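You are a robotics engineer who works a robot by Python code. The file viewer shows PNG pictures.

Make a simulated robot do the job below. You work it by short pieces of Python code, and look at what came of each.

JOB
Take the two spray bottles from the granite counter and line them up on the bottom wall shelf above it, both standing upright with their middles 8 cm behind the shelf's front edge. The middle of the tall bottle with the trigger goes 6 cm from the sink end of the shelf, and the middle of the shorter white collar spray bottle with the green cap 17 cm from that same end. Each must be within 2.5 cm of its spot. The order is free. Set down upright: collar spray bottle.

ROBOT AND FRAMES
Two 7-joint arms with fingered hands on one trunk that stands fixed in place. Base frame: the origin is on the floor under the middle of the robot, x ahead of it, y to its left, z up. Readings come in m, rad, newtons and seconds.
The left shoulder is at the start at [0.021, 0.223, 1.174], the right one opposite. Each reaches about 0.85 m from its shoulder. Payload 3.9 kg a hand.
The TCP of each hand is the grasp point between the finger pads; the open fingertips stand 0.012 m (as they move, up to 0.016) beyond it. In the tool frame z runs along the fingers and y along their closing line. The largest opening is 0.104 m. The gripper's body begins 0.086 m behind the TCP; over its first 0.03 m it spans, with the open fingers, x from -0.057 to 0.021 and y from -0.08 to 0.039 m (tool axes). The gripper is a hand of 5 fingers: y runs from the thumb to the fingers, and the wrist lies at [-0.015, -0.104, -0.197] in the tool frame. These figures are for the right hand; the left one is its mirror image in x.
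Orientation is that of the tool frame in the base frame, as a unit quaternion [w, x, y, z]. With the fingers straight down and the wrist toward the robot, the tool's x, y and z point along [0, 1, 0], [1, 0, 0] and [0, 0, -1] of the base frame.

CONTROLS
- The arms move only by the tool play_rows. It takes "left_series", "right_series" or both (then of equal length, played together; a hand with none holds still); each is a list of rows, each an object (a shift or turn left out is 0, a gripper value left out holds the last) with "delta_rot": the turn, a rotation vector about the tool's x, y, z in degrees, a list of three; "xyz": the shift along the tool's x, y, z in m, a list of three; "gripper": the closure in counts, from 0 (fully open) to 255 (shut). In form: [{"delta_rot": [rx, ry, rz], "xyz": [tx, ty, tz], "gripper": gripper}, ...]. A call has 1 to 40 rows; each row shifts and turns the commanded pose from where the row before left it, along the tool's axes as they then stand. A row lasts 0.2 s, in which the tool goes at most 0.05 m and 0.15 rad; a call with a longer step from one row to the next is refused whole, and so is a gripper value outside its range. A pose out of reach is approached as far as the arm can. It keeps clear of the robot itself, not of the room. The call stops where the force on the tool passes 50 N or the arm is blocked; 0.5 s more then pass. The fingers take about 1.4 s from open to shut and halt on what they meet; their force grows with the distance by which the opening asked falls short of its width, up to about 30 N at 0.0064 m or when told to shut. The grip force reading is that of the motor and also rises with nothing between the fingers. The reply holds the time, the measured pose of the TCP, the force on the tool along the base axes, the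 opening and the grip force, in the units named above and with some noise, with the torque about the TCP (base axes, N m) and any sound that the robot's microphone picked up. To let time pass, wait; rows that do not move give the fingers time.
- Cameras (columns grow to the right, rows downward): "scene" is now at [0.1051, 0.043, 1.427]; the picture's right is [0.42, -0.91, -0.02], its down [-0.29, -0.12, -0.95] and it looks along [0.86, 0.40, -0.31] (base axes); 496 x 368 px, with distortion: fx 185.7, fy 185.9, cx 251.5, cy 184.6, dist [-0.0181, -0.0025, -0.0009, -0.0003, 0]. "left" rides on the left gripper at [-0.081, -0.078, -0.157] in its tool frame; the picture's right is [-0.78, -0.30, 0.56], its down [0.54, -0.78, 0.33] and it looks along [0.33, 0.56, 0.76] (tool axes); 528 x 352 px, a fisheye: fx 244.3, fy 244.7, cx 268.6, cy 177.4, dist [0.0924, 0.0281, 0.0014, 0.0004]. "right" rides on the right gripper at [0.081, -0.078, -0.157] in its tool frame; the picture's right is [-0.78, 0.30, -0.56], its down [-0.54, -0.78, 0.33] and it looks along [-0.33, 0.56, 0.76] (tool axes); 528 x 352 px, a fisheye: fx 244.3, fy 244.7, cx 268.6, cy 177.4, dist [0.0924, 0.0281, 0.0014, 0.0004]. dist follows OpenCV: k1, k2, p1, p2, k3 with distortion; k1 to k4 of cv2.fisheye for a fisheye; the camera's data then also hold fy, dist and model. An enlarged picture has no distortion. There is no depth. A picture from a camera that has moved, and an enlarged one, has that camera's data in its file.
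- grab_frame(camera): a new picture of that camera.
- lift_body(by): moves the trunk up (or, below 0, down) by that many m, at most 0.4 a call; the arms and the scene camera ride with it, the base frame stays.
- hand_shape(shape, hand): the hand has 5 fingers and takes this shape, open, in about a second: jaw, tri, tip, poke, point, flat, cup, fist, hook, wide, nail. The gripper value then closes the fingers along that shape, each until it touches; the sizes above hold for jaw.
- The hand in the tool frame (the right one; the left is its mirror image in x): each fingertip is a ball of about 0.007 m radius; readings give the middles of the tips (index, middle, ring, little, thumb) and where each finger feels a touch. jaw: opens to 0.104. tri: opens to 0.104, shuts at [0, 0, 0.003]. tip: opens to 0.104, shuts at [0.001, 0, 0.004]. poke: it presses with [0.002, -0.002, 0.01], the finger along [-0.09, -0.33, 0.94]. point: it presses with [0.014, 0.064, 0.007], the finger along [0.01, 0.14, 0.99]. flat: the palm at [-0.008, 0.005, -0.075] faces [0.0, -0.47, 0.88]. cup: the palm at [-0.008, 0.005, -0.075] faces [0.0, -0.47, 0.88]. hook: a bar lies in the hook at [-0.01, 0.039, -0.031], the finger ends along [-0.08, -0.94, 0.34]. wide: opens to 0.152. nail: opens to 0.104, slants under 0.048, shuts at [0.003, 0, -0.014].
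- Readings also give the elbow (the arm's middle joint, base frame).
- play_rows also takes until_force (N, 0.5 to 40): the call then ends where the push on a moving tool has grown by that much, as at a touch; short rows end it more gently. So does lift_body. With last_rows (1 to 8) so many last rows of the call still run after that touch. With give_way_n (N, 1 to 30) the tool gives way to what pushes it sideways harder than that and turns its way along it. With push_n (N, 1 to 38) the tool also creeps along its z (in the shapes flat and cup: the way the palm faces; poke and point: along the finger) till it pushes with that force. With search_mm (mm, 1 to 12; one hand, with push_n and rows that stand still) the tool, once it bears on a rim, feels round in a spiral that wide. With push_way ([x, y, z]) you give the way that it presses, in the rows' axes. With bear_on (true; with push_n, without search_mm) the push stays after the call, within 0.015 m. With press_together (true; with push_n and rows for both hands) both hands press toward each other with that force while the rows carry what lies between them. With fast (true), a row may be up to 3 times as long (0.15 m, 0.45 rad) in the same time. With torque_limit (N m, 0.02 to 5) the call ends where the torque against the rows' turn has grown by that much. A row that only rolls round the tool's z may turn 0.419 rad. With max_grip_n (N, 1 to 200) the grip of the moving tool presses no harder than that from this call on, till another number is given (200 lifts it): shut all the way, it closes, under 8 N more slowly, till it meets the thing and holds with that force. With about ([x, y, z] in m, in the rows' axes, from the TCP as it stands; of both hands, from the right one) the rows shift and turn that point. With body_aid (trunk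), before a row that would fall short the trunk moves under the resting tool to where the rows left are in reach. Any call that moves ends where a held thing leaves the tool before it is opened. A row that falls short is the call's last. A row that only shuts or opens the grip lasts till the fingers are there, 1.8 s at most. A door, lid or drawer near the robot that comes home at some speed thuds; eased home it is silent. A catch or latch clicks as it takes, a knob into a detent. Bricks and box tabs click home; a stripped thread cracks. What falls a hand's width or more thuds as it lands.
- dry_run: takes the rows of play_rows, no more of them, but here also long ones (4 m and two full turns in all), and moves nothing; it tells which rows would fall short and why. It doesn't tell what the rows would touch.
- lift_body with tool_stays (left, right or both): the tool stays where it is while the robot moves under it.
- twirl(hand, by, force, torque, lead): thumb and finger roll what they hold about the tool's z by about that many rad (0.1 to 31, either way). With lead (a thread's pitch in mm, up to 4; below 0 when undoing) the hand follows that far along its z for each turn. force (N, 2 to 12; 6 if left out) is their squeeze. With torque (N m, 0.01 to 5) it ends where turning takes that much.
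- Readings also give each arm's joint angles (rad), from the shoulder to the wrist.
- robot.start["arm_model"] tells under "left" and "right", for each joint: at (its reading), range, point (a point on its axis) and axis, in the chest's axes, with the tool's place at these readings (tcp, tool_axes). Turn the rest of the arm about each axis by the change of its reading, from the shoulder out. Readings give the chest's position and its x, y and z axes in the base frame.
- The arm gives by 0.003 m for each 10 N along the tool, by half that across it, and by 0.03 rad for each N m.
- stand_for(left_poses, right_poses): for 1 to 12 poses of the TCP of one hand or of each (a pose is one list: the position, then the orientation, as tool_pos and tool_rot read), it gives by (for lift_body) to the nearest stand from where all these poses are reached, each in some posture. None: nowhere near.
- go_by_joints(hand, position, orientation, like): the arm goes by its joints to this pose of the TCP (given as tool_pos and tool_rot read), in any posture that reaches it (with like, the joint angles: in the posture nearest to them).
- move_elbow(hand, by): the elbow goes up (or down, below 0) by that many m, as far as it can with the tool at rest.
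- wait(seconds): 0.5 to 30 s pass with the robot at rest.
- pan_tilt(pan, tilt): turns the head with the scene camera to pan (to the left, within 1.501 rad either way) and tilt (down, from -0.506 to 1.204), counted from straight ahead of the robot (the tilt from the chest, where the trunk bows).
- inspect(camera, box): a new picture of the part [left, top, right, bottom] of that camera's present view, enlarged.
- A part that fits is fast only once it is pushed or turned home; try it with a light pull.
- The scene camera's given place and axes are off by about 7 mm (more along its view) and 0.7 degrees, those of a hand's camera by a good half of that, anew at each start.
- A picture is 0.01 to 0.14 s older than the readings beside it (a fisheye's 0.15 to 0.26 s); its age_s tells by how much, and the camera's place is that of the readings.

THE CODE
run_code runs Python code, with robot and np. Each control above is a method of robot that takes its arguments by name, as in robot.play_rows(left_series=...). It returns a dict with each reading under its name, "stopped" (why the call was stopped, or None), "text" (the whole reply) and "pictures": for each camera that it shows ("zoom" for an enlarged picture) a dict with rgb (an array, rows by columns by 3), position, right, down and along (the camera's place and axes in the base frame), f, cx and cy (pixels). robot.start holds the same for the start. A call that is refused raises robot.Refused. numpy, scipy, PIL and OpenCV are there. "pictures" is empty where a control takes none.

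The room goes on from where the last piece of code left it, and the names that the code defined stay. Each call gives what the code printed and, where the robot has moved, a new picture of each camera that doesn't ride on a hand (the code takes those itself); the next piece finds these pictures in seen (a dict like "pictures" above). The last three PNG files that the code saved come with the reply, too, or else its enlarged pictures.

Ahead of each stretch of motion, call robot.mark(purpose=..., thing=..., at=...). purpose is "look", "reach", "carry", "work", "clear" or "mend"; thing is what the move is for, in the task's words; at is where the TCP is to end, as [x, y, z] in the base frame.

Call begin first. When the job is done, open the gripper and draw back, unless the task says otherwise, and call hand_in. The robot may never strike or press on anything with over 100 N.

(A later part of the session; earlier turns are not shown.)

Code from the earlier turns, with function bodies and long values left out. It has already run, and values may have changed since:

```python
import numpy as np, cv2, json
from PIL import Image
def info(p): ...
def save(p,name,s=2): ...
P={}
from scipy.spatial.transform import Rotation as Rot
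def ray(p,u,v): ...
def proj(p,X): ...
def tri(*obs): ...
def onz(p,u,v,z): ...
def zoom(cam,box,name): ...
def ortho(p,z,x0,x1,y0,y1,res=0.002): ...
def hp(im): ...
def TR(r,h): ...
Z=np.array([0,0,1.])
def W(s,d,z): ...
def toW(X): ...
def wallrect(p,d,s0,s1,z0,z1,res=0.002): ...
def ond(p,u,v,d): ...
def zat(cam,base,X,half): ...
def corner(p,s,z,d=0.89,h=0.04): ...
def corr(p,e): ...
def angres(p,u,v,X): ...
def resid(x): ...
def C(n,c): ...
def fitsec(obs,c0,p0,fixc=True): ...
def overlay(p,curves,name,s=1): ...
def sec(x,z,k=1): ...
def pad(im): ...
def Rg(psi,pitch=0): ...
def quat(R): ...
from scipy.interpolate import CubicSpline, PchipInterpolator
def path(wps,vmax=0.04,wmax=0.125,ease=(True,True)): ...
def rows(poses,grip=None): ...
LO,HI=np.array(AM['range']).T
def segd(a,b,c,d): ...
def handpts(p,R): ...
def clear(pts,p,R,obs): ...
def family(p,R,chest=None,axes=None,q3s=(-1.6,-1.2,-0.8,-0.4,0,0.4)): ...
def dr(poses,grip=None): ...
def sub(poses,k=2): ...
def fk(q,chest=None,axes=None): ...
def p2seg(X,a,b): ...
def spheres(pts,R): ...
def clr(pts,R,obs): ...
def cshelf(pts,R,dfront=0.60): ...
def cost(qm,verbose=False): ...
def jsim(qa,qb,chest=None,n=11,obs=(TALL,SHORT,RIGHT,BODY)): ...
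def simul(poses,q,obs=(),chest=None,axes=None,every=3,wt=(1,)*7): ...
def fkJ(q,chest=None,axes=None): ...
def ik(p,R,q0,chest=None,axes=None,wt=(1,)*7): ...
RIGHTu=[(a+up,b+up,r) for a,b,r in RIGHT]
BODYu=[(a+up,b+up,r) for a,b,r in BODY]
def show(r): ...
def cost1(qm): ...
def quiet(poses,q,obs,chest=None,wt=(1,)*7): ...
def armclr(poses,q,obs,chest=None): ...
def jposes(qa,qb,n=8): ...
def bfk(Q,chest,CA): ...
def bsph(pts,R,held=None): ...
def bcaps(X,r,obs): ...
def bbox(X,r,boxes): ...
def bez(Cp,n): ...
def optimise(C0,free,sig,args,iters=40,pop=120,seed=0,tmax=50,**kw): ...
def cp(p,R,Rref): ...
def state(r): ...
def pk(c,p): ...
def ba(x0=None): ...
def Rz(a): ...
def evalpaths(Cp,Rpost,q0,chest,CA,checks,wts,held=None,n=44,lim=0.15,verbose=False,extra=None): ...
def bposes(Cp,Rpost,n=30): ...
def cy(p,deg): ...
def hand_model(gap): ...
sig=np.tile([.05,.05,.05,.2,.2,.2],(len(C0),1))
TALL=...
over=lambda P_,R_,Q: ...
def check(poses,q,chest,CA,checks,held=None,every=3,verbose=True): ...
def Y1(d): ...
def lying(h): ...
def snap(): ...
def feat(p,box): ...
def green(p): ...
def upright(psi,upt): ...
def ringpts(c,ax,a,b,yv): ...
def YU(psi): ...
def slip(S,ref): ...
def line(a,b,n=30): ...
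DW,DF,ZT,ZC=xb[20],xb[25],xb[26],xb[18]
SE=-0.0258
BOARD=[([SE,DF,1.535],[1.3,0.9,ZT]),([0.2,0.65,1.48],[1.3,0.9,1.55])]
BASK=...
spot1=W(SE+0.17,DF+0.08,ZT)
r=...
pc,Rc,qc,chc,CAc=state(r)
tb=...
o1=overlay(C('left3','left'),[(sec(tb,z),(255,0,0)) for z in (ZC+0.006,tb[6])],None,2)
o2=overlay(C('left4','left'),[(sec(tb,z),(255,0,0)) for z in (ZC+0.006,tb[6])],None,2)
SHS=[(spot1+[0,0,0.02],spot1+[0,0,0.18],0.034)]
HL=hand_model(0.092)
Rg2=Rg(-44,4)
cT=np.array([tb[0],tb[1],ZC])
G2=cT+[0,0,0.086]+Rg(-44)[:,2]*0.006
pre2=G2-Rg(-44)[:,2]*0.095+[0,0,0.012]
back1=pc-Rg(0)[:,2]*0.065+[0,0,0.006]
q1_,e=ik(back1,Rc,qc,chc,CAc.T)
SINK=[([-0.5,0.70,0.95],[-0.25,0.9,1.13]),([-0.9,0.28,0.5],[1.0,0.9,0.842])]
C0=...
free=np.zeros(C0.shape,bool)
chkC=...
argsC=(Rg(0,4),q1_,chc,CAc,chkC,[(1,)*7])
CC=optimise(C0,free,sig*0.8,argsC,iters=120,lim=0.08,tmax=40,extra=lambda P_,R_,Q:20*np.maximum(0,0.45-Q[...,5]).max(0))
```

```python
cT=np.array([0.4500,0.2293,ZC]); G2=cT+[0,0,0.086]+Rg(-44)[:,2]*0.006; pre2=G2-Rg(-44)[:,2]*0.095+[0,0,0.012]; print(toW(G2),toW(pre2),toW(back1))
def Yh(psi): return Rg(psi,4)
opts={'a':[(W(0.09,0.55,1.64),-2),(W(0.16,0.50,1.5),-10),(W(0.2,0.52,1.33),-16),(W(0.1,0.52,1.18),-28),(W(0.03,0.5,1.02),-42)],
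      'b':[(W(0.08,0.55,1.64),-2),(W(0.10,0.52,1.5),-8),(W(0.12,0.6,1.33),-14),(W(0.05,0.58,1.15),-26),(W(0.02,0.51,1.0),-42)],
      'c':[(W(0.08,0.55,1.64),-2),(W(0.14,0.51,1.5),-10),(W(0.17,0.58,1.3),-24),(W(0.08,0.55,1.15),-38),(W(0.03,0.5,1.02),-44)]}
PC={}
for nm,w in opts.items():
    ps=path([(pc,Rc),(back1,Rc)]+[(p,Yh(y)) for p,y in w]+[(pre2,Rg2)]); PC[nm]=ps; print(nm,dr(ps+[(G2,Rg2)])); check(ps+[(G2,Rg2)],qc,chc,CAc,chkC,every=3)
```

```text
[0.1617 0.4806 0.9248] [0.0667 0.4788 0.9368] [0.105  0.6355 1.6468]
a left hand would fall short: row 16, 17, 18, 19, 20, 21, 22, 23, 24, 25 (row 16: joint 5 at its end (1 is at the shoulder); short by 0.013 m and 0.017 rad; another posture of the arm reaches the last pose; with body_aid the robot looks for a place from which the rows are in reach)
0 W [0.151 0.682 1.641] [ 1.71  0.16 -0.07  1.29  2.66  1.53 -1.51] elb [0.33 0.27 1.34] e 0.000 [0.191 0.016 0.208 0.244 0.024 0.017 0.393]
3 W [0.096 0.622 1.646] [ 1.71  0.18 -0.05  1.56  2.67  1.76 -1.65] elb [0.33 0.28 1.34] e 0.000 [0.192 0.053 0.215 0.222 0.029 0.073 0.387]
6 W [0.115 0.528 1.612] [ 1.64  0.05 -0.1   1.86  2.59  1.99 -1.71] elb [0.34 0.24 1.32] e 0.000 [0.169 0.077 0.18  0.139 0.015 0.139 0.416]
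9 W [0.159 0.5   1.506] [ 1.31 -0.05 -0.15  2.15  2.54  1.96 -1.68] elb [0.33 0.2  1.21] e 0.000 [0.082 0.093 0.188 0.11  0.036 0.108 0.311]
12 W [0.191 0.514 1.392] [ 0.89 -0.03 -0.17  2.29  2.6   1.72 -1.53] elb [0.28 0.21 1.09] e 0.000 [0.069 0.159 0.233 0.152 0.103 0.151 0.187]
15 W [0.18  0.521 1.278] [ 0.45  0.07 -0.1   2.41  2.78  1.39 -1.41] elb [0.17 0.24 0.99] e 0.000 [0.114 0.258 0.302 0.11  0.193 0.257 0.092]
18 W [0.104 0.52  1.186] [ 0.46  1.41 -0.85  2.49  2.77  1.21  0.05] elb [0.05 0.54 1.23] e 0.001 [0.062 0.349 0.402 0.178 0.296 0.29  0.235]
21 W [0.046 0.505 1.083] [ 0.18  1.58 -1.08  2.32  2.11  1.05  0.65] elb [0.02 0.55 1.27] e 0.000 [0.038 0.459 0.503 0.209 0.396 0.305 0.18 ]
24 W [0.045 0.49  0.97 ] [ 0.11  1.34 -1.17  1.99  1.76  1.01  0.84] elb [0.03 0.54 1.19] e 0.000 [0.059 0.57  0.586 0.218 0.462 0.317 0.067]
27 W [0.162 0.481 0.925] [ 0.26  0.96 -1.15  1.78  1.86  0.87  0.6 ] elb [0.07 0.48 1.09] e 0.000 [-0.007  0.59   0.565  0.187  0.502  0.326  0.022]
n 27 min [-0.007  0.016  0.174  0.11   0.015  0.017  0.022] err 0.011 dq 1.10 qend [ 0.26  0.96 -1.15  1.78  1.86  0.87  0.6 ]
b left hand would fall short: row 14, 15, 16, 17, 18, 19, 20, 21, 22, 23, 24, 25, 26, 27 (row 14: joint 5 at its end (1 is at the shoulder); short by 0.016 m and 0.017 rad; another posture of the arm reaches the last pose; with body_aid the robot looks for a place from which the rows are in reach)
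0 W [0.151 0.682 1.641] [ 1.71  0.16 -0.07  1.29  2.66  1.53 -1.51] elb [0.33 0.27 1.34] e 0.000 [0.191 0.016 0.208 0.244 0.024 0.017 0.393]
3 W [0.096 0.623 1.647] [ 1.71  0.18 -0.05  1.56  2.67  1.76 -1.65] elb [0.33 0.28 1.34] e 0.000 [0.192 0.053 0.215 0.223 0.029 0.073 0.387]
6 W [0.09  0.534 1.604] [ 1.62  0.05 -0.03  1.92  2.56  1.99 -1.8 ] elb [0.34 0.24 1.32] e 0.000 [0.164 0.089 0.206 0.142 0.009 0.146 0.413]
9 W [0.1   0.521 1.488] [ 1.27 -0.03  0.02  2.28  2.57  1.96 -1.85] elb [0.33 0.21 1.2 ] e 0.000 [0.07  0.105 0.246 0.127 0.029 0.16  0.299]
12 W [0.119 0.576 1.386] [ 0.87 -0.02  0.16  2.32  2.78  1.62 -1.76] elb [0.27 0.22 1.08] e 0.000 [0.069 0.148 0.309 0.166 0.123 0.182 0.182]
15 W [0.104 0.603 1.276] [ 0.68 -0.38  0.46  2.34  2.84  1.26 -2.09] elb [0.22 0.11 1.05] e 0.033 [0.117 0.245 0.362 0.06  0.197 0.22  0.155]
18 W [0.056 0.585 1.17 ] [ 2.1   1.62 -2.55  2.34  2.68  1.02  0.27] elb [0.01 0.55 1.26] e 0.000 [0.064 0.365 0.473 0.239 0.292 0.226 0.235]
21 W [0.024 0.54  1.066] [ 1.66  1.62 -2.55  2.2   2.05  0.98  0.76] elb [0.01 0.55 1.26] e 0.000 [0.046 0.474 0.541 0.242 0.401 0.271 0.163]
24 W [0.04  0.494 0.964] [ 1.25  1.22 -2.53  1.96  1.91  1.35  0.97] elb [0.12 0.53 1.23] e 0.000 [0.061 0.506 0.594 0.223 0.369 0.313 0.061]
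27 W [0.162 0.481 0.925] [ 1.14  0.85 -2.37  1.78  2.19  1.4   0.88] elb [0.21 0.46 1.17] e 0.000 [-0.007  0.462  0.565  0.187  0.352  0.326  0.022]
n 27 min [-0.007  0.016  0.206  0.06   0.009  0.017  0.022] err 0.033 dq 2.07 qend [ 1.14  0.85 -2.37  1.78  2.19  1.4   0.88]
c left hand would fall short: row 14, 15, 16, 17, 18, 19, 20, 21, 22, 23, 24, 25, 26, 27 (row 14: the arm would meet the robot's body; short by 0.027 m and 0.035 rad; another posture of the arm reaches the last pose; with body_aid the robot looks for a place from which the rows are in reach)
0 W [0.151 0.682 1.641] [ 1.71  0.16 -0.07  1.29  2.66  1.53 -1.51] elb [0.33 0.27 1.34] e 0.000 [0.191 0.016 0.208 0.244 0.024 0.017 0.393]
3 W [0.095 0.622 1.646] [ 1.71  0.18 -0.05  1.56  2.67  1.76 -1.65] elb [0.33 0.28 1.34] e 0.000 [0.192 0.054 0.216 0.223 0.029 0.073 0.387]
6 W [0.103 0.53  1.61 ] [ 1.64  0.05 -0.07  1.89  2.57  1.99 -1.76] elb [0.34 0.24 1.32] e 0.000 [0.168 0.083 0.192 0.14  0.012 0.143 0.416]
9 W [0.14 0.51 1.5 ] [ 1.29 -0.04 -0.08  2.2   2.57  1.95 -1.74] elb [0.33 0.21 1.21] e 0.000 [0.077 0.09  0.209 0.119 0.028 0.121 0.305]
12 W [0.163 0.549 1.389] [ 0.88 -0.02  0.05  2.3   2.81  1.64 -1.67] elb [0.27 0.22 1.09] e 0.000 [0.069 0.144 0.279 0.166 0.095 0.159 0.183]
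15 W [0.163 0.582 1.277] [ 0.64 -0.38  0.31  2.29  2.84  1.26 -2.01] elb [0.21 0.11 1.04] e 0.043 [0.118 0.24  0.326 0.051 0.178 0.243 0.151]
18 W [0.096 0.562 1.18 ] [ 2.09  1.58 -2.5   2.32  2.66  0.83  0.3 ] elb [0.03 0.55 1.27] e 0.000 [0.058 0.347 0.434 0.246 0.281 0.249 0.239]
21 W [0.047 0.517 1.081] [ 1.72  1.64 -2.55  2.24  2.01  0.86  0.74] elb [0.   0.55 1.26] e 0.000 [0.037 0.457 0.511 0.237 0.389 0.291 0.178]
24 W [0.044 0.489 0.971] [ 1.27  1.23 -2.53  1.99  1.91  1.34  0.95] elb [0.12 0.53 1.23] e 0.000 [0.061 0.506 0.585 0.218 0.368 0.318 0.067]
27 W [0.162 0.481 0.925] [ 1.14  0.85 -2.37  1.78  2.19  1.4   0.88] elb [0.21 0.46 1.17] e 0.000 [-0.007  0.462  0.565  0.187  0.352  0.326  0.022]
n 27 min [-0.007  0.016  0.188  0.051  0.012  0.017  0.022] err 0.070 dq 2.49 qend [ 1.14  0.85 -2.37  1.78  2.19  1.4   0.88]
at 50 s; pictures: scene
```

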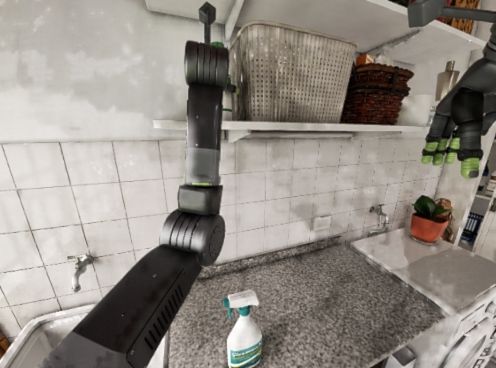

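```python
def evalpaths(Cp,Rpost,q0,chest,CA,checks,wts,held=None,n=44,lim=0.1,verbose=False,extra=None):
    Y=bez(Cp,n); m=len(Cp); Pp=Y[...,:3]; RRm=Rot.from_rotvec(Y[...,3:].reshape(-1,3)).as_matrix().reshape(m,n,3,3)@Rpost
    dp=np.linalg.norm(np.diff(Pp,axis=1),axis=2); dth=np.arccos(np.clip((np.einsum('mnij,mnij->mn',RRm[:,1:],RRm[:,:-1])-1)/2,-1,1))
    ds=np.maximum(dp/0.04,dth/0.125); cost=0.5*ds.sum(1)+0.4*(dp/0.04+0.6*dth/0.125).sum(1)+60*(np.diff(Y*[1,1,1,.3,.3,.3],2,axis=1)**2).sum((1,2))*n/4
    Q=np.tile(q0,(m,1)); pen=np.zeros(m); m0=np.minimum(q0-LO,HI-q0); E6=2e-5*np.eye(6)
    for i in range(1,n):
        p=Pp[:,i]; R=RRm[:,i]; Qo=Q
        for it in range(2):
            pts,Rr,J=bfk(Q,chest,CA); E=R@Rr.transpose(0,2,1)
            e=np.c_[p-pts[:,7],0.15*np.c_[E[:,2,1]-E[:,1,2],E[:,0,2]-E[:,2,0],E[:,1,0]-E[:,0,1]]]
            Q=Q+np.clip((J.transpose(0,2,1)@np.linalg.solve(J@J.transpose(0,2,1)+E6,e[...,None]))[...,0],-.4,.4)
        t=i/(n-1); dsi=ds[:,i-1]; w=0.3+dsi
        pn=20*np.maximum(0,np.minimum(lim,m0+t)-np.minimum(Q-LO,HI-Q)).sum(1)+100*np.maximum(0,np.linalg.norm(e,axis=1)-0.004)
        pen+=10*np.maximum(0,np.abs(Q-Qo).max(1)-0.25*dsi)+0.5*np.abs(Q-Qo).sum(1)
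        X,rr=bsph(pts,Rr,held); cl=[]
        for kind,obs,mg in checks:
            c=(bcaps if kind=='c' else bbox)(X,rr,obs); cl.append(c); pn=pn+300*np.maximum(0,(mg(t) if callable(mg) else mg)-c)
        pen+=w*pn
        if verbose and (i%3==0 or i==n-1): print(i,'W',toW(Pp[0,i]).round(3),'yaw %.0f pitch %.0f roll %.0f'%(np.degrees(np.arctan2(RRm[0,i][1,2],RRm[0,i][0,2])),-np.degrees(np.arcsin(RRm[0,i][2,2])),np.degrees(np.arcsin(RRm[0,i][2,1]))),Q[0].round(2).tolist(),'elb',pts[0,3].round(2),np.array(cl).min(1).round(3))
    cost=cost+pen
    if extra is not None: cost=cost+extra(Pp,RRm,Q[None])
    return cost
def fitbez(wps,k=8):
    Yt=np.array(wps); s=np.r_[0,np.cumsum(np.linalg.norm(np.diff(Yt*[1,1,1,.3,.3,.3],axis=0),axis=1))]; Yt=PchipInterpolator(s/s[-1],Yt)(np.linspace(0,1,44)); Bm=bez(np.eye(k),44); e0,e1=Yt[0],Yt[-1]; lam=3e-3
    return np.vstack([e0,np.linalg.solve(Bm[:,1:-1].T@Bm[:,1:-1]+lam*np.eye(k-2),Bm[:,1:-1].T@(Yt-np.outer(Bm[:,0],e0)-np.outer(Bm[:,-1],e1))+lam*Yt[np.linspace(0,43,k).astype(int)[1:-1]]),e1])
free=np.zeros((8,6),bool); free[1:-1]=True; sig=np.tile([.05,.05,.05,.15,.15,.15],(8,1))
seeds={'right':[(W(0.11,0.53,1.66),-3),(W(0.22,0.49,1.55),-10),(W(0.30,0.5,1.35),-12),(W(0.22,0.54,1.2),-12),(W(0.07,0.54,1.13),-14),(W(0.02,0.5,1.0),-30)],
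       'left':[(W(0.0,0.56,1.66),5),(W(-0.12,0.58,1.58),12),(W(-0.16,0.64,1.35),20),(W(-0.12,0.6,1.12),10),(W(-0.03,0.53,1.0),-20)]}
RES={}
for nm,w in seeds.items():
    C0=fitbez([cy(back1,0)]+[cy(p,y) for p,y in w]+[cy(pre2,-44)])
    RES[nm]=optimise(C0,free,sig*0.7,argsC,iters=120,lim=0.07,tmax=26); print(nm,evalpaths(RES[nm][None],*argsC,verbose=True,lim=0.07))
```

```text
iters 55 cost 27.122699810986543
3 W [0.119 0.536 1.655] yaw -7 pitch -3 roll -1 [1.69, 0.07, -0.08, 1.77, 2.67, 1.86, -1.61] elb [0.33 0.24 1.34] [0.185 0.064 0.186 0.157 0.037 0.123 0.418]
6 W [0.122 0.498 1.644] yaw -10 pitch -7 roll -1 [1.65, 0.02, -0.09, 1.92, 2.66, 1.92, -1.59] elb [0.34 0.23 1.33] [0.174 0.091 0.188 0.12  0.045 0.131 0.424]
9 W [0.13  0.486 1.61 ] yaw -12 pitch -9 roll -2 [1.53, -0.01, -0.1, 2.06, 2.66, 1.91, -1.56] elb [0.34 0.22 1.29] [0.138 0.099 0.189 0.104 0.046 0.127 0.386]
12 W [0.144 0.487 1.555] yaw -14 pitch -12 roll -3 [1.33, -0.02, -0.11, 2.21, 2.66, 1.83, -1.49] elb [0.33 0.21 1.22] [0.084 0.099 0.194 0.105 0.053 0.123 0.319]
15 W [0.159 0.492 1.486] yaw -16 pitch -14 roll -3 [1.05, -0.02, -0.13, 2.34, 2.68, 1.67, -1.4] elb [0.3  0.21 1.13] [0.051 0.109 0.22  0.129 0.051 0.117 0.231]
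18 W [0.169 0.5   1.412] yaw -19 pitch -16 roll -2 [0.73, 0.02, -0.13, 2.41, 2.71, 1.41, -1.28] elb [0.24 0.23 1.05] [0.097 0.15  0.244 0.142 0.105 0.149 0.146]
21 W [0.167 0.505 1.342] yaw -21 pitch -17 roll -0 [0.41, 0.08, -0.1, 2.44, 2.72, 1.11, -1.16] elb [0.16 0.25 0.99] [0.131 0.204 0.27  0.106 0.151 0.205 0.087]
24 W [0.149 0.508 1.281] yaw -23 pitch -18 roll 2 [0.15, 0.13, -0.03, 2.43, 2.72, 0.81, -1.05] elb [0.08 0.27 0.96] [0.085 0.257 0.312 0.083 0.202 0.263 0.065]
27 W [0.118 0.505 1.233] yaw -25 pitch -17 roll 4 [-0.09, 0.16, 0.07, 2.43, 2.71, 0.56, -0.96] elb [0.   0.28 0.96] [0.055 0.303 0.358 0.077 0.253 0.299 0.081]
30 W [0.083 0.497 1.194] yaw -26 pitch -16 roll 6 [-0.29, 0.16, 0.17, 2.42, 2.71, 0.35, -0.91] elb [-0.06  0.28  0.97] [0.059 0.345 0.402 0.081 0.301 0.306 0.115]
33 W [0.054 0.485 1.158] yaw -28 pitch -14 roll 7 [-0.46, 0.17, 0.26, 2.4, 2.72, 0.18, -0.87] elb [-0.11  0.28  0.98] [0.054 0.388 0.441 0.088 0.346 0.317 0.136]
36 W [0.042 0.476 1.113] yaw -32 pitch -10 roll 7 [-0.57, 0.19, 0.3, 2.33, 2.74, 0.03, -0.84] elb [-0.15  0.29  1.  ] [0.054 0.434 0.477 0.103 0.39  0.328 0.133]
39 W [0.051 0.472 1.05 ] yaw -38 pitch -5 roll 4 [-0.59, 0.27, 0.25, 2.19, 2.76, -0.07, -0.83] elb [-0.15  0.32  1.01] [0.065 0.493 0.517 0.123 0.442 0.334 0.107]
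42 W [0.066 0.477 0.967] yaw -43 pitch 1 roll 1 [-0.54, 0.36, 0.16, 1.97, 2.76, -0.15, -0.82] elb [-0.13  0.34  1.01] [0.053 0.572 0.573 0.145 0.513 0.33  0.053]
43 W [0.067 0.479 0.937] yaw -44 pitch 4 roll 0 [-0.52, 0.38, 0.13, 1.89, 2.74, -0.17, -0.83] elb [-0.12  0.35  1.01] [0.051 0.602 0.598 0.149 0.53  0.328 0.034]
right [27.1227]
iters 68 cost 27.06484160683045
3 W [0.023 0.599 1.641] yaw 7 pitch 2 roll 8 [1.65, 0.3, -0.07, 1.81, 2.67, 1.81, -1.81] elb [0.32 0.32 1.32] [0.18  0.094 0.247 0.2   0.034 0.142 0.344]
6 W [-0.022  0.58   1.614] yaw 11 pitch -0 roll 12 [1.55, 0.38, -0.04, 2.02, 2.66, 1.85, -1.87] elb [0.32 0.34 1.29] [0.164 0.13  0.274 0.177 0.051 0.194 0.307]
9 W [-0.037  0.574  1.573] yaw 14 pitch -2 roll 12 [1.41, 0.42, -0.02, 2.18, 2.64, 1.85, -1.87] elb [0.31 0.35 1.25] [0.137 0.142 0.288 0.167 0.045 0.208 0.279]
12 W [-0.032  0.575  1.525] yaw 15 pitch -2 roll 13 [1.22, 0.42, 0.01, 2.29, 2.6, 1.82, -1.81] elb [0.3  0.36 1.2 ] [0.107 0.145 0.298 0.169 0.048 0.203 0.264]
15 W [-0.016  0.58   1.472] yaw 15 pitch -2 roll 13 [1.01, 0.4, 0.02, 2.37, 2.57, 1.74, -1.71] elb [0.28 0.35 1.14] [0.094 0.155 0.311 0.182 0.046 0.2   0.233]
18 W [0.002 0.588 1.417] yaw 14 pitch -2 roll 13 [0.79, 0.37, 0.04, 2.42, 2.54, 1.62, -1.59] elb [0.24 0.34 1.08] [0.113 0.18  0.325 0.19  0.081 0.213 0.176]
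21 W [0.017 0.593 1.362] yaw 11 pitch -2 roll 13 [0.57, 0.35, 0.06, 2.44, 2.53, 1.48, -1.46] elb [0.19 0.33 1.03] [0.134 0.218 0.351 0.189 0.134 0.233 0.128]
24 W [0.024 0.596 1.308] yaw 9 pitch -1 roll 13 [0.36, 0.33, 0.09, 2.44, 2.53, 1.33, -1.34] elb [0.14 0.33 1.  ] [0.143 0.252 0.384 0.165 0.188 0.228 0.094]
27 W [0.025 0.596 1.256] yaw 6 pitch 1 roll 12 [0.16, 0.32, 0.13, 2.43, 2.53, 1.18, -1.23] elb [0.08 0.33 0.98] [0.112 0.294 0.413 0.141 0.24  0.226 0.074]
30 W [0.02  0.592 1.206] yaw 2 pitch 2 roll 12 [-0.03, 0.31, 0.18, 2.42, 2.55, 1.02, -1.12] elb [0.02 0.33 0.97] [0.094 0.339 0.444 0.128 0.29  0.229 0.071]
33 W [0.014 0.584 1.158] yaw -2 pitch 4 roll 11 [-0.21, 0.3, 0.23, 2.39, 2.58, 0.84, -1.03] elb [-0.04  0.32  0.97] [0.072 0.385 0.478 0.124 0.338 0.234 0.09 ]
36 W [0.011 0.57  1.108] yaw -9 pitch 5 roll 10 [-0.37, 0.3, 0.28, 2.33, 2.6, 0.61, -0.93] elb [-0.08  0.32  0.98] [0.052 0.432 0.516 0.125 0.382 0.244 0.116]
39 W [0.02  0.547 1.05 ] yaw -20 pitch 5 roll 8 [-0.49, 0.3, 0.29, 2.21, 2.63, 0.31, -0.85] elb [-0.12  0.32  1.  ] [0.044 0.487 0.557 0.131 0.433 0.263 0.118]
42 W [0.049 0.502 0.971] yaw -37 pitch 5 roll 3 [-0.54, 0.34, 0.21, 2.0, 2.67, -0.05, -0.79] elb [-0.13  0.33  1.01] [0.044 0.565 0.585 0.141 0.502 0.309 0.065]
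43 W [0.067 0.479 0.937] yaw -44 pitch 4 roll 0 [-0.52, 0.37, 0.14, 1.89, 2.68, -0.17, -0.77] elb [-0.13  0.34  1.01] [0.053 0.602 0.598 0.146 0.53  0.33  0.034]
left [27.0648]
at 50 s; pictures: none, as the robot has not moved
```

```python
for nm in RES:
    bp=bposes(RES[nm],Rg(0,4)); ps=path([(pc,Rc),(pc+(back1-pc)*0.5,Rc)]+bp); PC[nm]=ps; print(nm,dr(ps+[(G2,Rg2)])); qq=check(ps,qc,chc,CAc,chkC,verbose=False)
qG2,e=ik(G2,Rg2,qq,chc,CAc.T); print(qG2)
b2t=Rg2.T@(cT-G2); up2=Rg2.T@Z; l2=Rg2.T@Rg(-44)[:,2]; y2=np.array([0,1.,0])
held2=np.array([np.r_[b2t+up2*h+l2*l,0.031] for h in (0.035,0.08,0.12) for l in(-0.024,0.024)]+[np.r_[b2t+up2*0.17,0.03]]+[np.r_[b2t+up2*0.25+l2*l,0.023] for l in (-0.045,-0.01,0.025)]+[np.r_[b2t+l2*l+y2*y,0] for l,y in[(.053,0),(-.053,0),(0,.03),(0,-.03),(.04,.022),(.04,-.022),(-.04,.022),(-.04,-.022)]])
spot2=W(SE+0.06,DF+0.08,ZT); HLo=HL; HL=hand_model(0.06)
chkD=[('c',SHS,0.025),('c',RIGHTu,0.06),('c',BODYu,0.04),('b',BOARD,lambda t:0.04 if t<0.85 else 0.04-0.16*(t-0.85)),('b',BASK,0.035),('b',SINK,lambda t:0.005+min(0.04,0.4*t))]
lift2=G2+[0,0,0.015]; qL2,e=ik(lift2,Rg2,qG2,chc,CAc.T)
psi2=0; PL2=spot2-Yh(psi2)@b2t
C0=fitbez([cy(lift2,-44),cy(W(0.14,0.52,1.05),-25),cy(W(0.08,0.58,1.2),-2),cy(W(0.03,0.56,1.35),8),cy(W(-0.02,0.52,1.5),8),cy(W(-0.03,0.53,1.65),3),cy(PL2+W(-0.03,-0.06,0.025),psi2),cy(PL2+[0,0,0.02],psi2)])
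freeD=np.zeros((8,6),bool); freeD[1:-1,[0,1,2,5]]=True; argsD=(Rg(0,4),qL2,chc,CAc,chkD,[(1,)*7])
CD=optimise(C0,freeD,sig*0.7,argsD,iters=120,lim=0.06,tmax=35,held=held2,extra=lambda P_,R_,Q:200*np.maximum(0,P_[...,2].max(1)-1.68)); print(evalpaths(CD[None],*argsD,verbose=True,lim=0.06,held=held2)); HL=HLo
```

```text
right every row is in reach
n 27 min [0.05  0.016 0.186 0.077 0.024 0.017 0.034] err 0.000 dq 0.18 qend [-0.52  0.38  0.13  1.89  2.75 -0.17 -0.84]
left every row is in reach
n 26 min [0.041 0.016 0.208 0.123 0.024 0.017 0.034] err 0.000 dq 0.19 qend [-0.52  0.37  0.14  1.89  2.69 -0.17 -0.78]
[-0.2843  0.2672 -0.0331  1.779   2.623  -0.0503 -0.8492]
iters 71 cost 26.529420732757067
3 W [0.162 0.488 0.998] yaw -34 pitch 4 roll 0 [-0.29, 0.23, -0.05, 2.04, 2.6, 0.29, -0.87] elb [-0.06  0.3   0.97] [0.401 0.392 0.088 0.333 0.339 0.07 ]
6 W [0.158 0.494 1.057] yaw -26 pitch 4 roll 0 [-0.24, 0.16, -0.07, 2.21, 2.56, 0.57, -0.95] elb [-0.05  0.27  0.96] [0.344 0.363 0.067 0.277 0.329 0.102]
9 W [0.154 0.502 1.115] yaw -18 pitch 4 roll 0 [-0.12, 0.1, -0.11, 2.33, 2.53, 0.83, -1.05] elb [-0.01  0.25  0.95] [0.288 0.34  0.051 0.224 0.272 0.096]
12 W [0.15  0.51  1.172] yaw -12 pitch 4 roll 0 [0.04, 0.04, -0.14, 2.4, 2.49, 1.06, -1.17] elb [0.04 0.23 0.95] [0.234 0.324 0.041 0.175 0.218 0.08 ]
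15 W [0.145 0.515 1.229] yaw -8 pitch 4 roll 0 [0.24, -0.01, -0.15, 2.44, 2.45, 1.28, -1.31] elb [0.11 0.21 0.97] [0.184 0.315 0.049 0.134 0.168 0.075]
18 W [0.139 0.518 1.289] yaw -5 pitch 4 roll 0 [0.47, -0.06, -0.15, 2.45, 2.42, 1.48, -1.46] elb [0.18 0.2  1.  ] [0.138 0.302 0.08  0.084 0.123 0.096]
21 W [0.13  0.518 1.356] yaw -3 pitch 4 roll 0 [0.74, -0.09, -0.14, 2.42, 2.39, 1.66, -1.61] elb [0.24 0.19 1.05] [0.103 0.274 0.125 0.047 0.096 0.15 ]
24 W [0.12  0.517 1.428] yaw -2 pitch 4 roll 0 [1.03, -0.11, -0.11, 2.34, 2.36, 1.81, -1.75] elb [0.3  0.18 1.13] [0.093 0.237 0.126 0.054 0.1   0.226]
27 W [0.111 0.514 1.503] yaw -1 pitch 4 roll 0 [1.3, -0.11, -0.07, 2.2, 2.34, 1.91, -1.84] elb [0.33 0.19 1.21] [0.095 0.205 0.108 0.04  0.097 0.31 ]
30 W [0.102 0.512 1.575] yaw -1 pitch 4 roll 0 [1.54, -0.1, -0.04, 2.01, 2.35, 1.95, -1.88] elb [0.34 0.19 1.29] [0.092 0.185 0.111 0.044 0.1   0.387]
33 W [0.092 0.515 1.634] yaw -1 pitch 4 roll 0 [1.72, -0.09, -0.0, 1.83, 2.37, 1.94, -1.88] elb [0.33 0.19 1.35] [0.092 0.182 0.127 0.044 0.092 0.445]
36 W [0.081 0.528 1.67 ] yaw -1 pitch 4 roll 0 [1.82, -0.06, 0.03, 1.7, 2.4, 1.9, -1.88] elb [0.32 0.2  1.38] [0.082 0.188 0.145 0.04  0.054 0.471]
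39 W [0.065 0.563 1.678] yaw -0 pitch 4 roll 0 [1.84, -0.01, 0.09, 1.63, 2.44, 1.82, -1.88] elb [0.32 0.22 1.38] [0.058 0.209 0.172 0.033 0.04  0.457]
42 W [0.045 0.641 1.668] yaw 0 pitch 4 roll 0 [1.8, 0.09, 0.19, 1.52, 2.54, 1.65, -1.88] elb [0.32 0.26 1.37] [0.025 0.255 0.225 0.022 0.051 0.42 ]
43 W [0.038 0.683 1.665] yaw 0 pitch 4 roll 0 [1.8, 0.14, 0.23, 1.42, 2.59, 1.55, -1.87] elb [0.32 0.27 1.37] [0.03  0.279 0.244 0.018 0.055 0.404]
[26.5294]
at 50 s; pictures: scene
```

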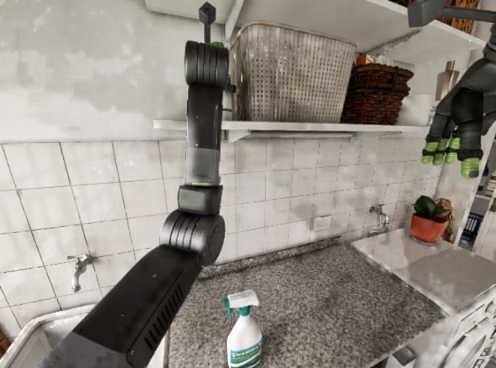

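```python
ps=PC['left']; k=7; rC=rows(ps,np.interp(np.arange(len(ps)-1),[0,8,14],[35,35,20]))
robot.mark(purpose='clear',thing='collar spray bottle',at=[float(v) for v in ps[k][0]])
r=robot.play_rows(left_series=rC[:k]); show(r); print(toW(ps[k][0]))
P['left12']=robot.grab_frame(camera='left')['pictures']['left']
if r['stopped'] is None and np.linalg.norm(np.array(r['left_tool_pos'])-ps[k][0])<0.012:
    pc,Rc,qc,chc,CAc=state(r); ps2=[(pc,Rc)]+ps[k+1:]; check(ps2,qc,chc,CAc,chkC,verbose=False); d_=dr(ps2); print(d_)
    if 'every row' in d_:
        robot.mark(purpose='reach',thing='tall bottle with the trigger',at=[float(v) for v in G2])
        r=robot.play_rows(left_series=rows(ps2,20)); show(r); print(pre2)
P['left13']=robot.grab_frame(camera='left')['pictures']['left']; P['scene13']=robot.grab_frame(camera='scene')['pictures']['scene']
save(P['left12'],'left12.png'); overlay(C('left13','left'),[(sec([cT[0],cT[1],0.053,0.03,2.5,np.radians(-44),0],z),(255,0,0)) for z in (ZC+0.006,0.938)],'o13',2); zoom('scene',[140,40,260,140],'k5')
```

```text
stopped None t 52.0 pos [0.384, 0.4302, 1.59] W [-0.0331  0.5757  1.59  ] F [-0.6, 1.0, 0.1] T [-0.01, 0.02, 0.02] gap 0.0904 gf 0.1
 yaw 13.4 pitch -1.2 roll 12.0 q [1.48, 0.227, 0.08, 2.115, 2.51, 1.763, -2.04] elb [0.3276, 0.2982, 1.2695] chest [-0.0271, 0.0003, 1.2797]
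[-0.0332  0.5757  1.5941]
n 19 min [0.041 0.138 0.282 0.059 0.044 0.2   0.034] err 0.000 dq 0.16 qend [-0.53  0.39  0.12  1.89  2.84 -0.17 -0.92]
every row is in reach
stopped None t 56.8 pos [0.3834, 0.2911, 0.9358] W [0.0649 0.477  0.9358] F [-0.3, 0.4, -0.2] T [0.0, -0.01, -0.03] gap 0.0949 gf 0.0
 yaw -44.0 pitch 4.1 roll 0.3 q [-0.518, 0.314, 0.18, 1.897, 2.409, -0.209, -0.539] elb [-0.1278, 0.3267, 0.9981] chest [-0.0308, 0.0009, 1.2767]
[0.386  0.2911 0.9368]
k5 {'position': array([0.0818, 0.0433, 1.534 ]), 'right': array([ 0.4186, -0.9082,  0.0006]), 'down': array([-0.2486, -0.1152, -0.9617]), 'along': array([ 0.8735,  0.4024, -0.274 ]), 'f': 668.3, 'cx': 436.8, 'cy': 529.1, 'age_s': 0.031, 'rgb': (369, 496, 3)}
at 57 s; pictures: scene, left12.png, o13.png, k5.png
```

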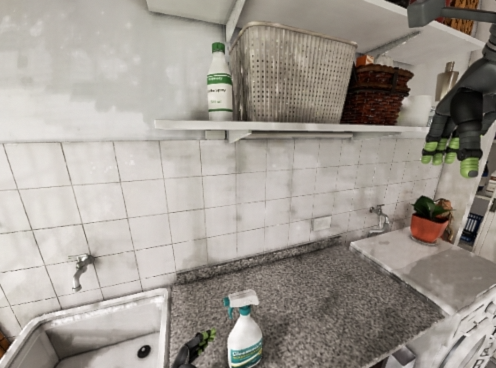

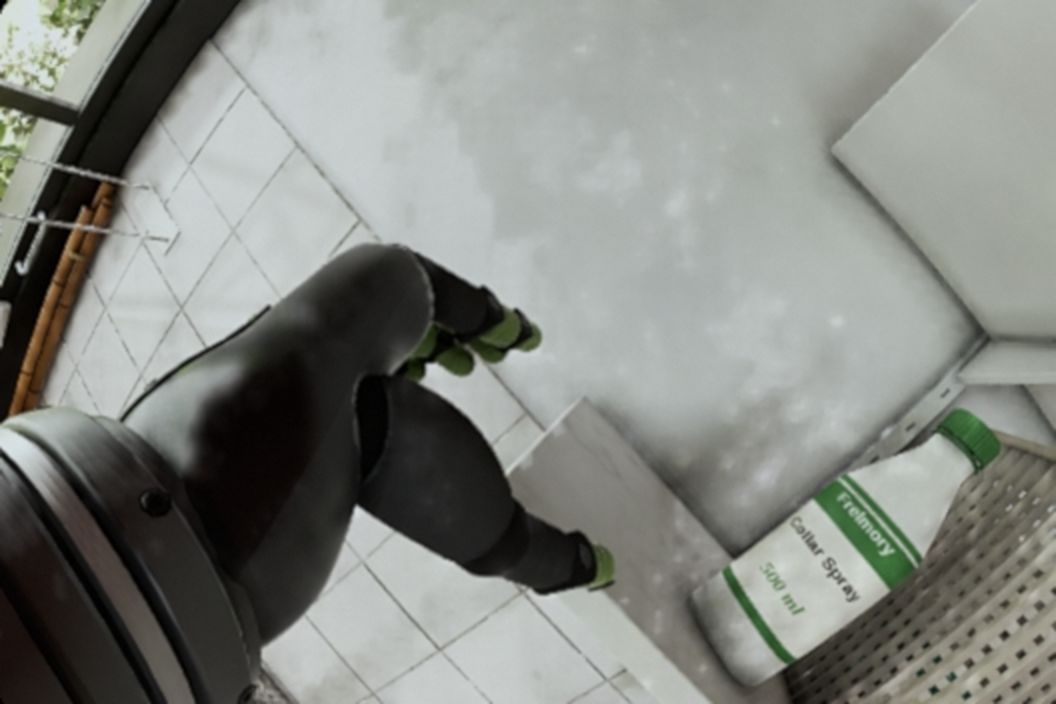

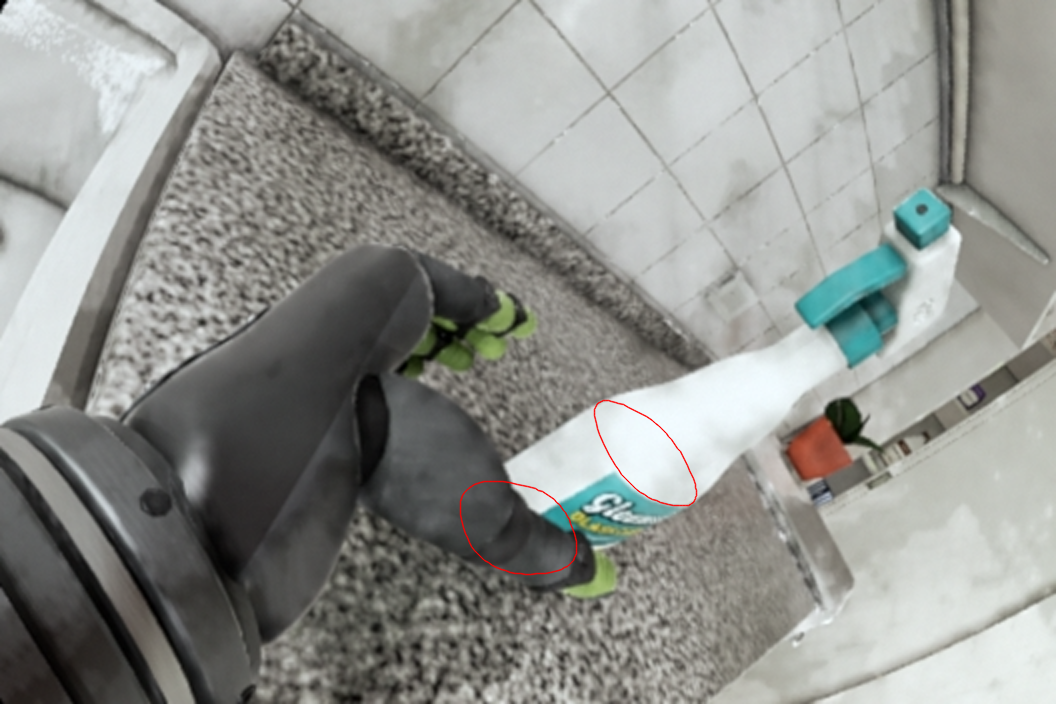

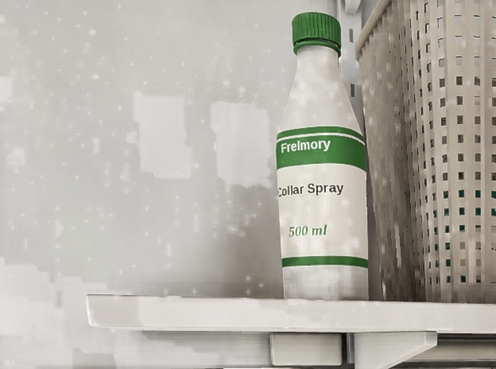

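```python
X=tri((C('k5','scene'),316,19),(C('left12','left'),490,215)); print('short cap',toW(X[0]),X[1],'spot',toW(spot1))
pc,Rc,qc,chc,CAc=state(r); G2=cT+[0,0,0.086]+Rg(-44)[:,2]*0.008
ps=path([(pc,Rc),(pc+(G2-pc)*np.array([0.5,0.5,0.8]),Rg2),(G2,Rg2)],vmax=0.022); print(dr(ps))
robot.mark(purpose='reach',thing='tall bottle with the trigger',at=[float(v) for v in G2])
r=robot.play_rows(left_series=rows(ps,20)); show(r)
pc,Rc,qc,chc,CAc=state(r); print('off',Rc.T@(G2-pc))
if r['stopped'] is None and np.linalg.norm(G2-pc)<0.006:
    r=robot.play_rows(left_series=[{'gripper':255}],max_grip_n=200); show(r); print(r['left_fingertips'],r.get('left_touch'),r.get('left_mean force'))
P['left14']=robot.grab_frame(camera='left')['pictures']['left']; save(P['left14'],'left14.png'); zoom('scene',[180,275,300,368],'g2')
```

```text
short cap [0.145  0.6779 1.7581] [0.0035, 0.0035] spot [0.1442 0.6786 1.5586]
every row is in reach
stopped None t 58.7 pos [0.457, 0.2258, 0.9257] W [0.1631 0.4829 0.9257] F [0.2, -0.4, 0.8] T [-0.03, -0.01, -0.01] gap 0.0949 gf 0.1
 yaw -44.1 pitch 4.0 roll -0.1 q [-0.274, 0.267, -0.031, 1.78, 2.311, -0.045, -0.536] elb [-0.0557, 0.307, 0.9673] chest [-0.0303, 0.0006, 1.2767]
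off [ 0.0009 -0.0023  0.0006]
stopped None t 61.0 pos [0.457, 0.2258, 0.9256] W [0.1631 0.4829 0.9256] F [0.3, 0.9, -0.9] T [0.15, -0.09, -0.03] gap 0.0478 gf 30.3
 yaw -44.3 pitch 4.1 roll -0.0 q [-0.274, 0.265, -0.03, 1.78, 2.309, -0.049, -0.539] elb [-0.0557, 0.307, 0.9673] chest [-0.0303, 0.0008, 1.277]
[[-0.0071, 0.0278, 0.0047], [0.0116, 0.0298, 0.0039], [0.0276, 0.0305, -0.0004], [0.0434, 0.0301, -0.0123], [-0.0005, -0.036, 0.0032]] [[-0.006, 0.0242, 0.003], [0.0111, 0.0247, 0.0025], [0.0287, 0.0256, 0.0003], [0.0436, 0.0253, -0.0118], [0.0006, -0.031, 0.0033]] [0.12, 0.25, 0.02]
g2 {'position': array([0.0825, 0.043 , 1.534 ]), 'right': array([ 0.4186, -0.9082,  0.0002]), 'down': array([-0.249 , -0.115 , -0.9616]), 'along': array([ 0.8733,  0.4025, -0.2743]), 'f': 702.4, 'cx': 292.4, 'cy': -343.7, 'age_s': 0.051, 'rgb': (369, 496, 3)}
at 61 s; pictures: scene, left14.png, g2.png
```

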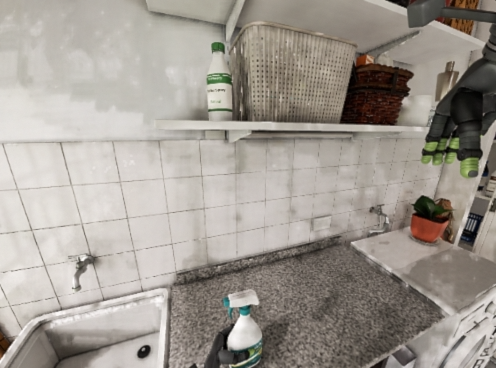

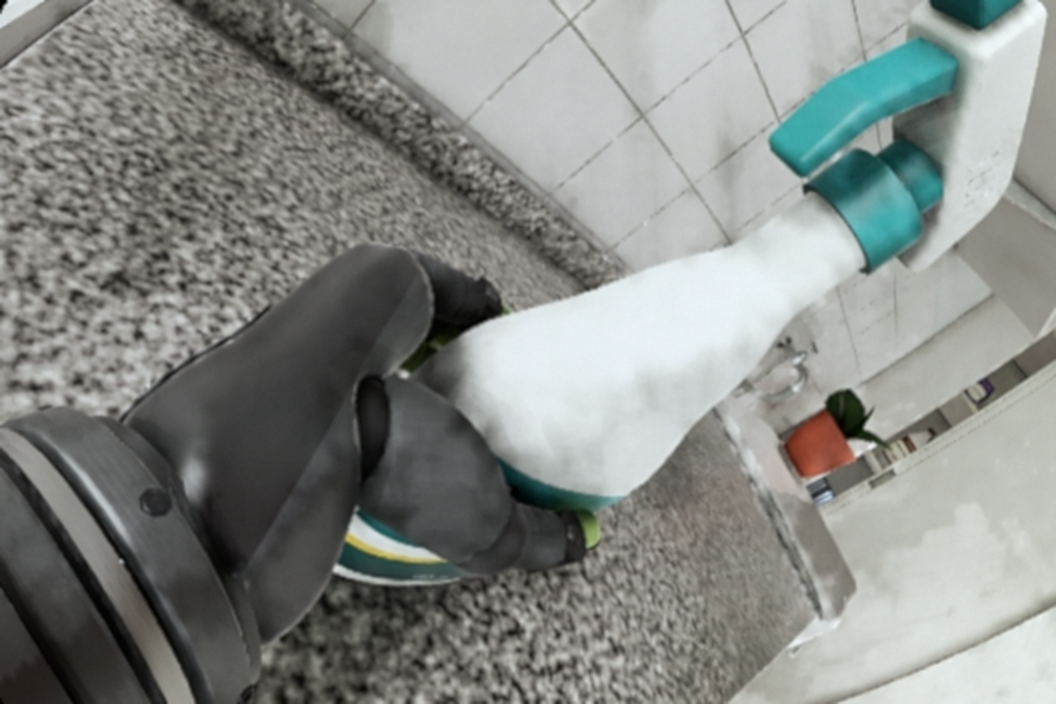

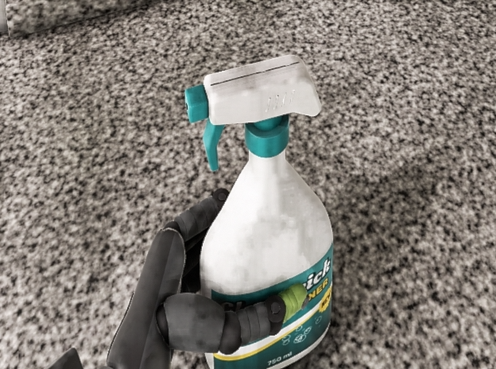

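```python
pc,Rc,qc,chc,CAc=state(r); pG2,RG2=pc.copy(),Rc.copy(); b2t=RG2.T@(cT-pG2); up2=RG2.T@Z; print(b2t,up2)
def snap2(): return robot.inspect(camera='left',box=[330,0,528,198])['pictures']['zoom']
def teal(p):
    a=p['rgb'].astype(int); m=((a[...,1]>a[...,0]+28)&(a[...,2]>a[...,0]+28)).astype(np.uint8)
    m=cv2.morphologyEx(m,cv2.MORPH_OPEN,np.ones((3,3))); n,l,st,ce=cv2.connectedComponentsWithStats(m)
    return sorted([(int(st[i,4]),ce[i].round(1).tolist()) for i in range(1,n) if st[i,4]>1500],key=lambda g:-g[1][1])
T0=snap2(); print(teal(T0),T0['f'])
robot.mark(purpose='carry',thing='tall bottle with the trigger',at=[float(v) for v in PL2])
r=robot.play_rows(left_series=rows([(pc+[0,0,z],Rc) for z in (0,0.003,0.008,0.012,0.014)])); show(r); print(r['left_fingertips'],r.get('left_touch'))
T1=snap2(); print(teal(T1))
r=robot.wait(seconds=1.0); show(r); print(r.get('left_mean force'),r['left_fingertips'],r.get('left_touch'))
T2=snap2(); print(teal(T2)); Image.fromarray(np.hstack([T0['rgb'],T1['rgb'],T2['rgb']])).save('slip.png'); zoom('scene',[180,275,300,368],'g3')
```

```text
[ 0.0871 -0.0024 -0.0012] [-0.9974 -0.0002 -0.0716]
[(10339, [215.9, 312.3]), (13933, [217.1, 213.8]), (12765, [390.9, 45.7])] 376.4
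stopped None t 62.3 pos [0.4594, 0.2248, 0.9401] W [0.1655 0.4839 0.9401] F [-0.4, 0.1, -8.0] T [-0.02, -0.06, 0.01] gap 0.0417 gf 30.5
 yaw -44.2 pitch 4.1 roll -0.1 q [-0.278, 0.321, -0.066, 1.834, 2.325, 0.023, -0.506] elb [-0.0561, 0.3249, 0.9719] chest [-0.0289, 0.0013, 1.2775]
[[-0.0071, 0.0278, 0.0047], [0.0116, 0.0298, 0.0039], [0.027, 0.0289, 0.0], [0.0431, 0.0292, -0.0123], [-0.0005, -0.036, 0.0032]] [[-0.006, 0.0239, 0.0042], [0.0113, 0.0243, 0.0037], [0.0271, 0.0242, -0.0006], [0.0428, 0.024, -0.0116], [-0.0006, -0.0305, 0.0033]]
[(10683, [206.7, 301.0]), (14476, [203.3, 201.4]), (9114, [369.6, 33.0])]
stopped None t 63.3 pos [0.4594, 0.2251, 0.9397] W [0.1653 0.4841 0.9397] F [0.2, -0.5, -7.6] T [-0.03, -0.08, 0.0] gap 0.0417 gf 30.1
 yaw -44.1 pitch 4.0 roll -0.1 q [-0.278, 0.319, -0.065, 1.833, 2.323, 0.019, -0.506] elb [-0.0553, 0.3251, 0.9713] chest [-0.029, 0.0013, 1.2775]
[0.11, -0.06, -7.7] [[-0.0071, 0.0278, 0.0047], [0.0116, 0.0298, 0.0039], [0.027, 0.0289, 0.0], [0.0431, 0.0292, -0.0123], [-0.0005, -0.036, 0.0032]] [[-0.0051, 0.0242, 0.0039], [0.011, 0.0241, 0.0037], [0.027, 0.0241, -0.0003], [0.0433, 0.0243, -0.0122], [-0.0002, -0.0306, 0.003]]
[(10679, [206.5, 300.8]), (14473, [203.0, 201.0]), (8437, [372.5, 31.5])]
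g3 {'position': array([0.0835, 0.0435, 1.5339]), 'right': array([ 0.4186, -0.9082,  0.0003]), 'down': array([-0.2497, -0.1154, -0.9614]), 'along': array([ 0.8732,  0.4024, -0.2751]), 'f': 702.4, 'cx': 292.4, 'cy': -343.7, 'age_s': 0.045, 'rgb': (369, 496, 3)}
at 63 s; pictures: scene, slip.png, g3.png
```

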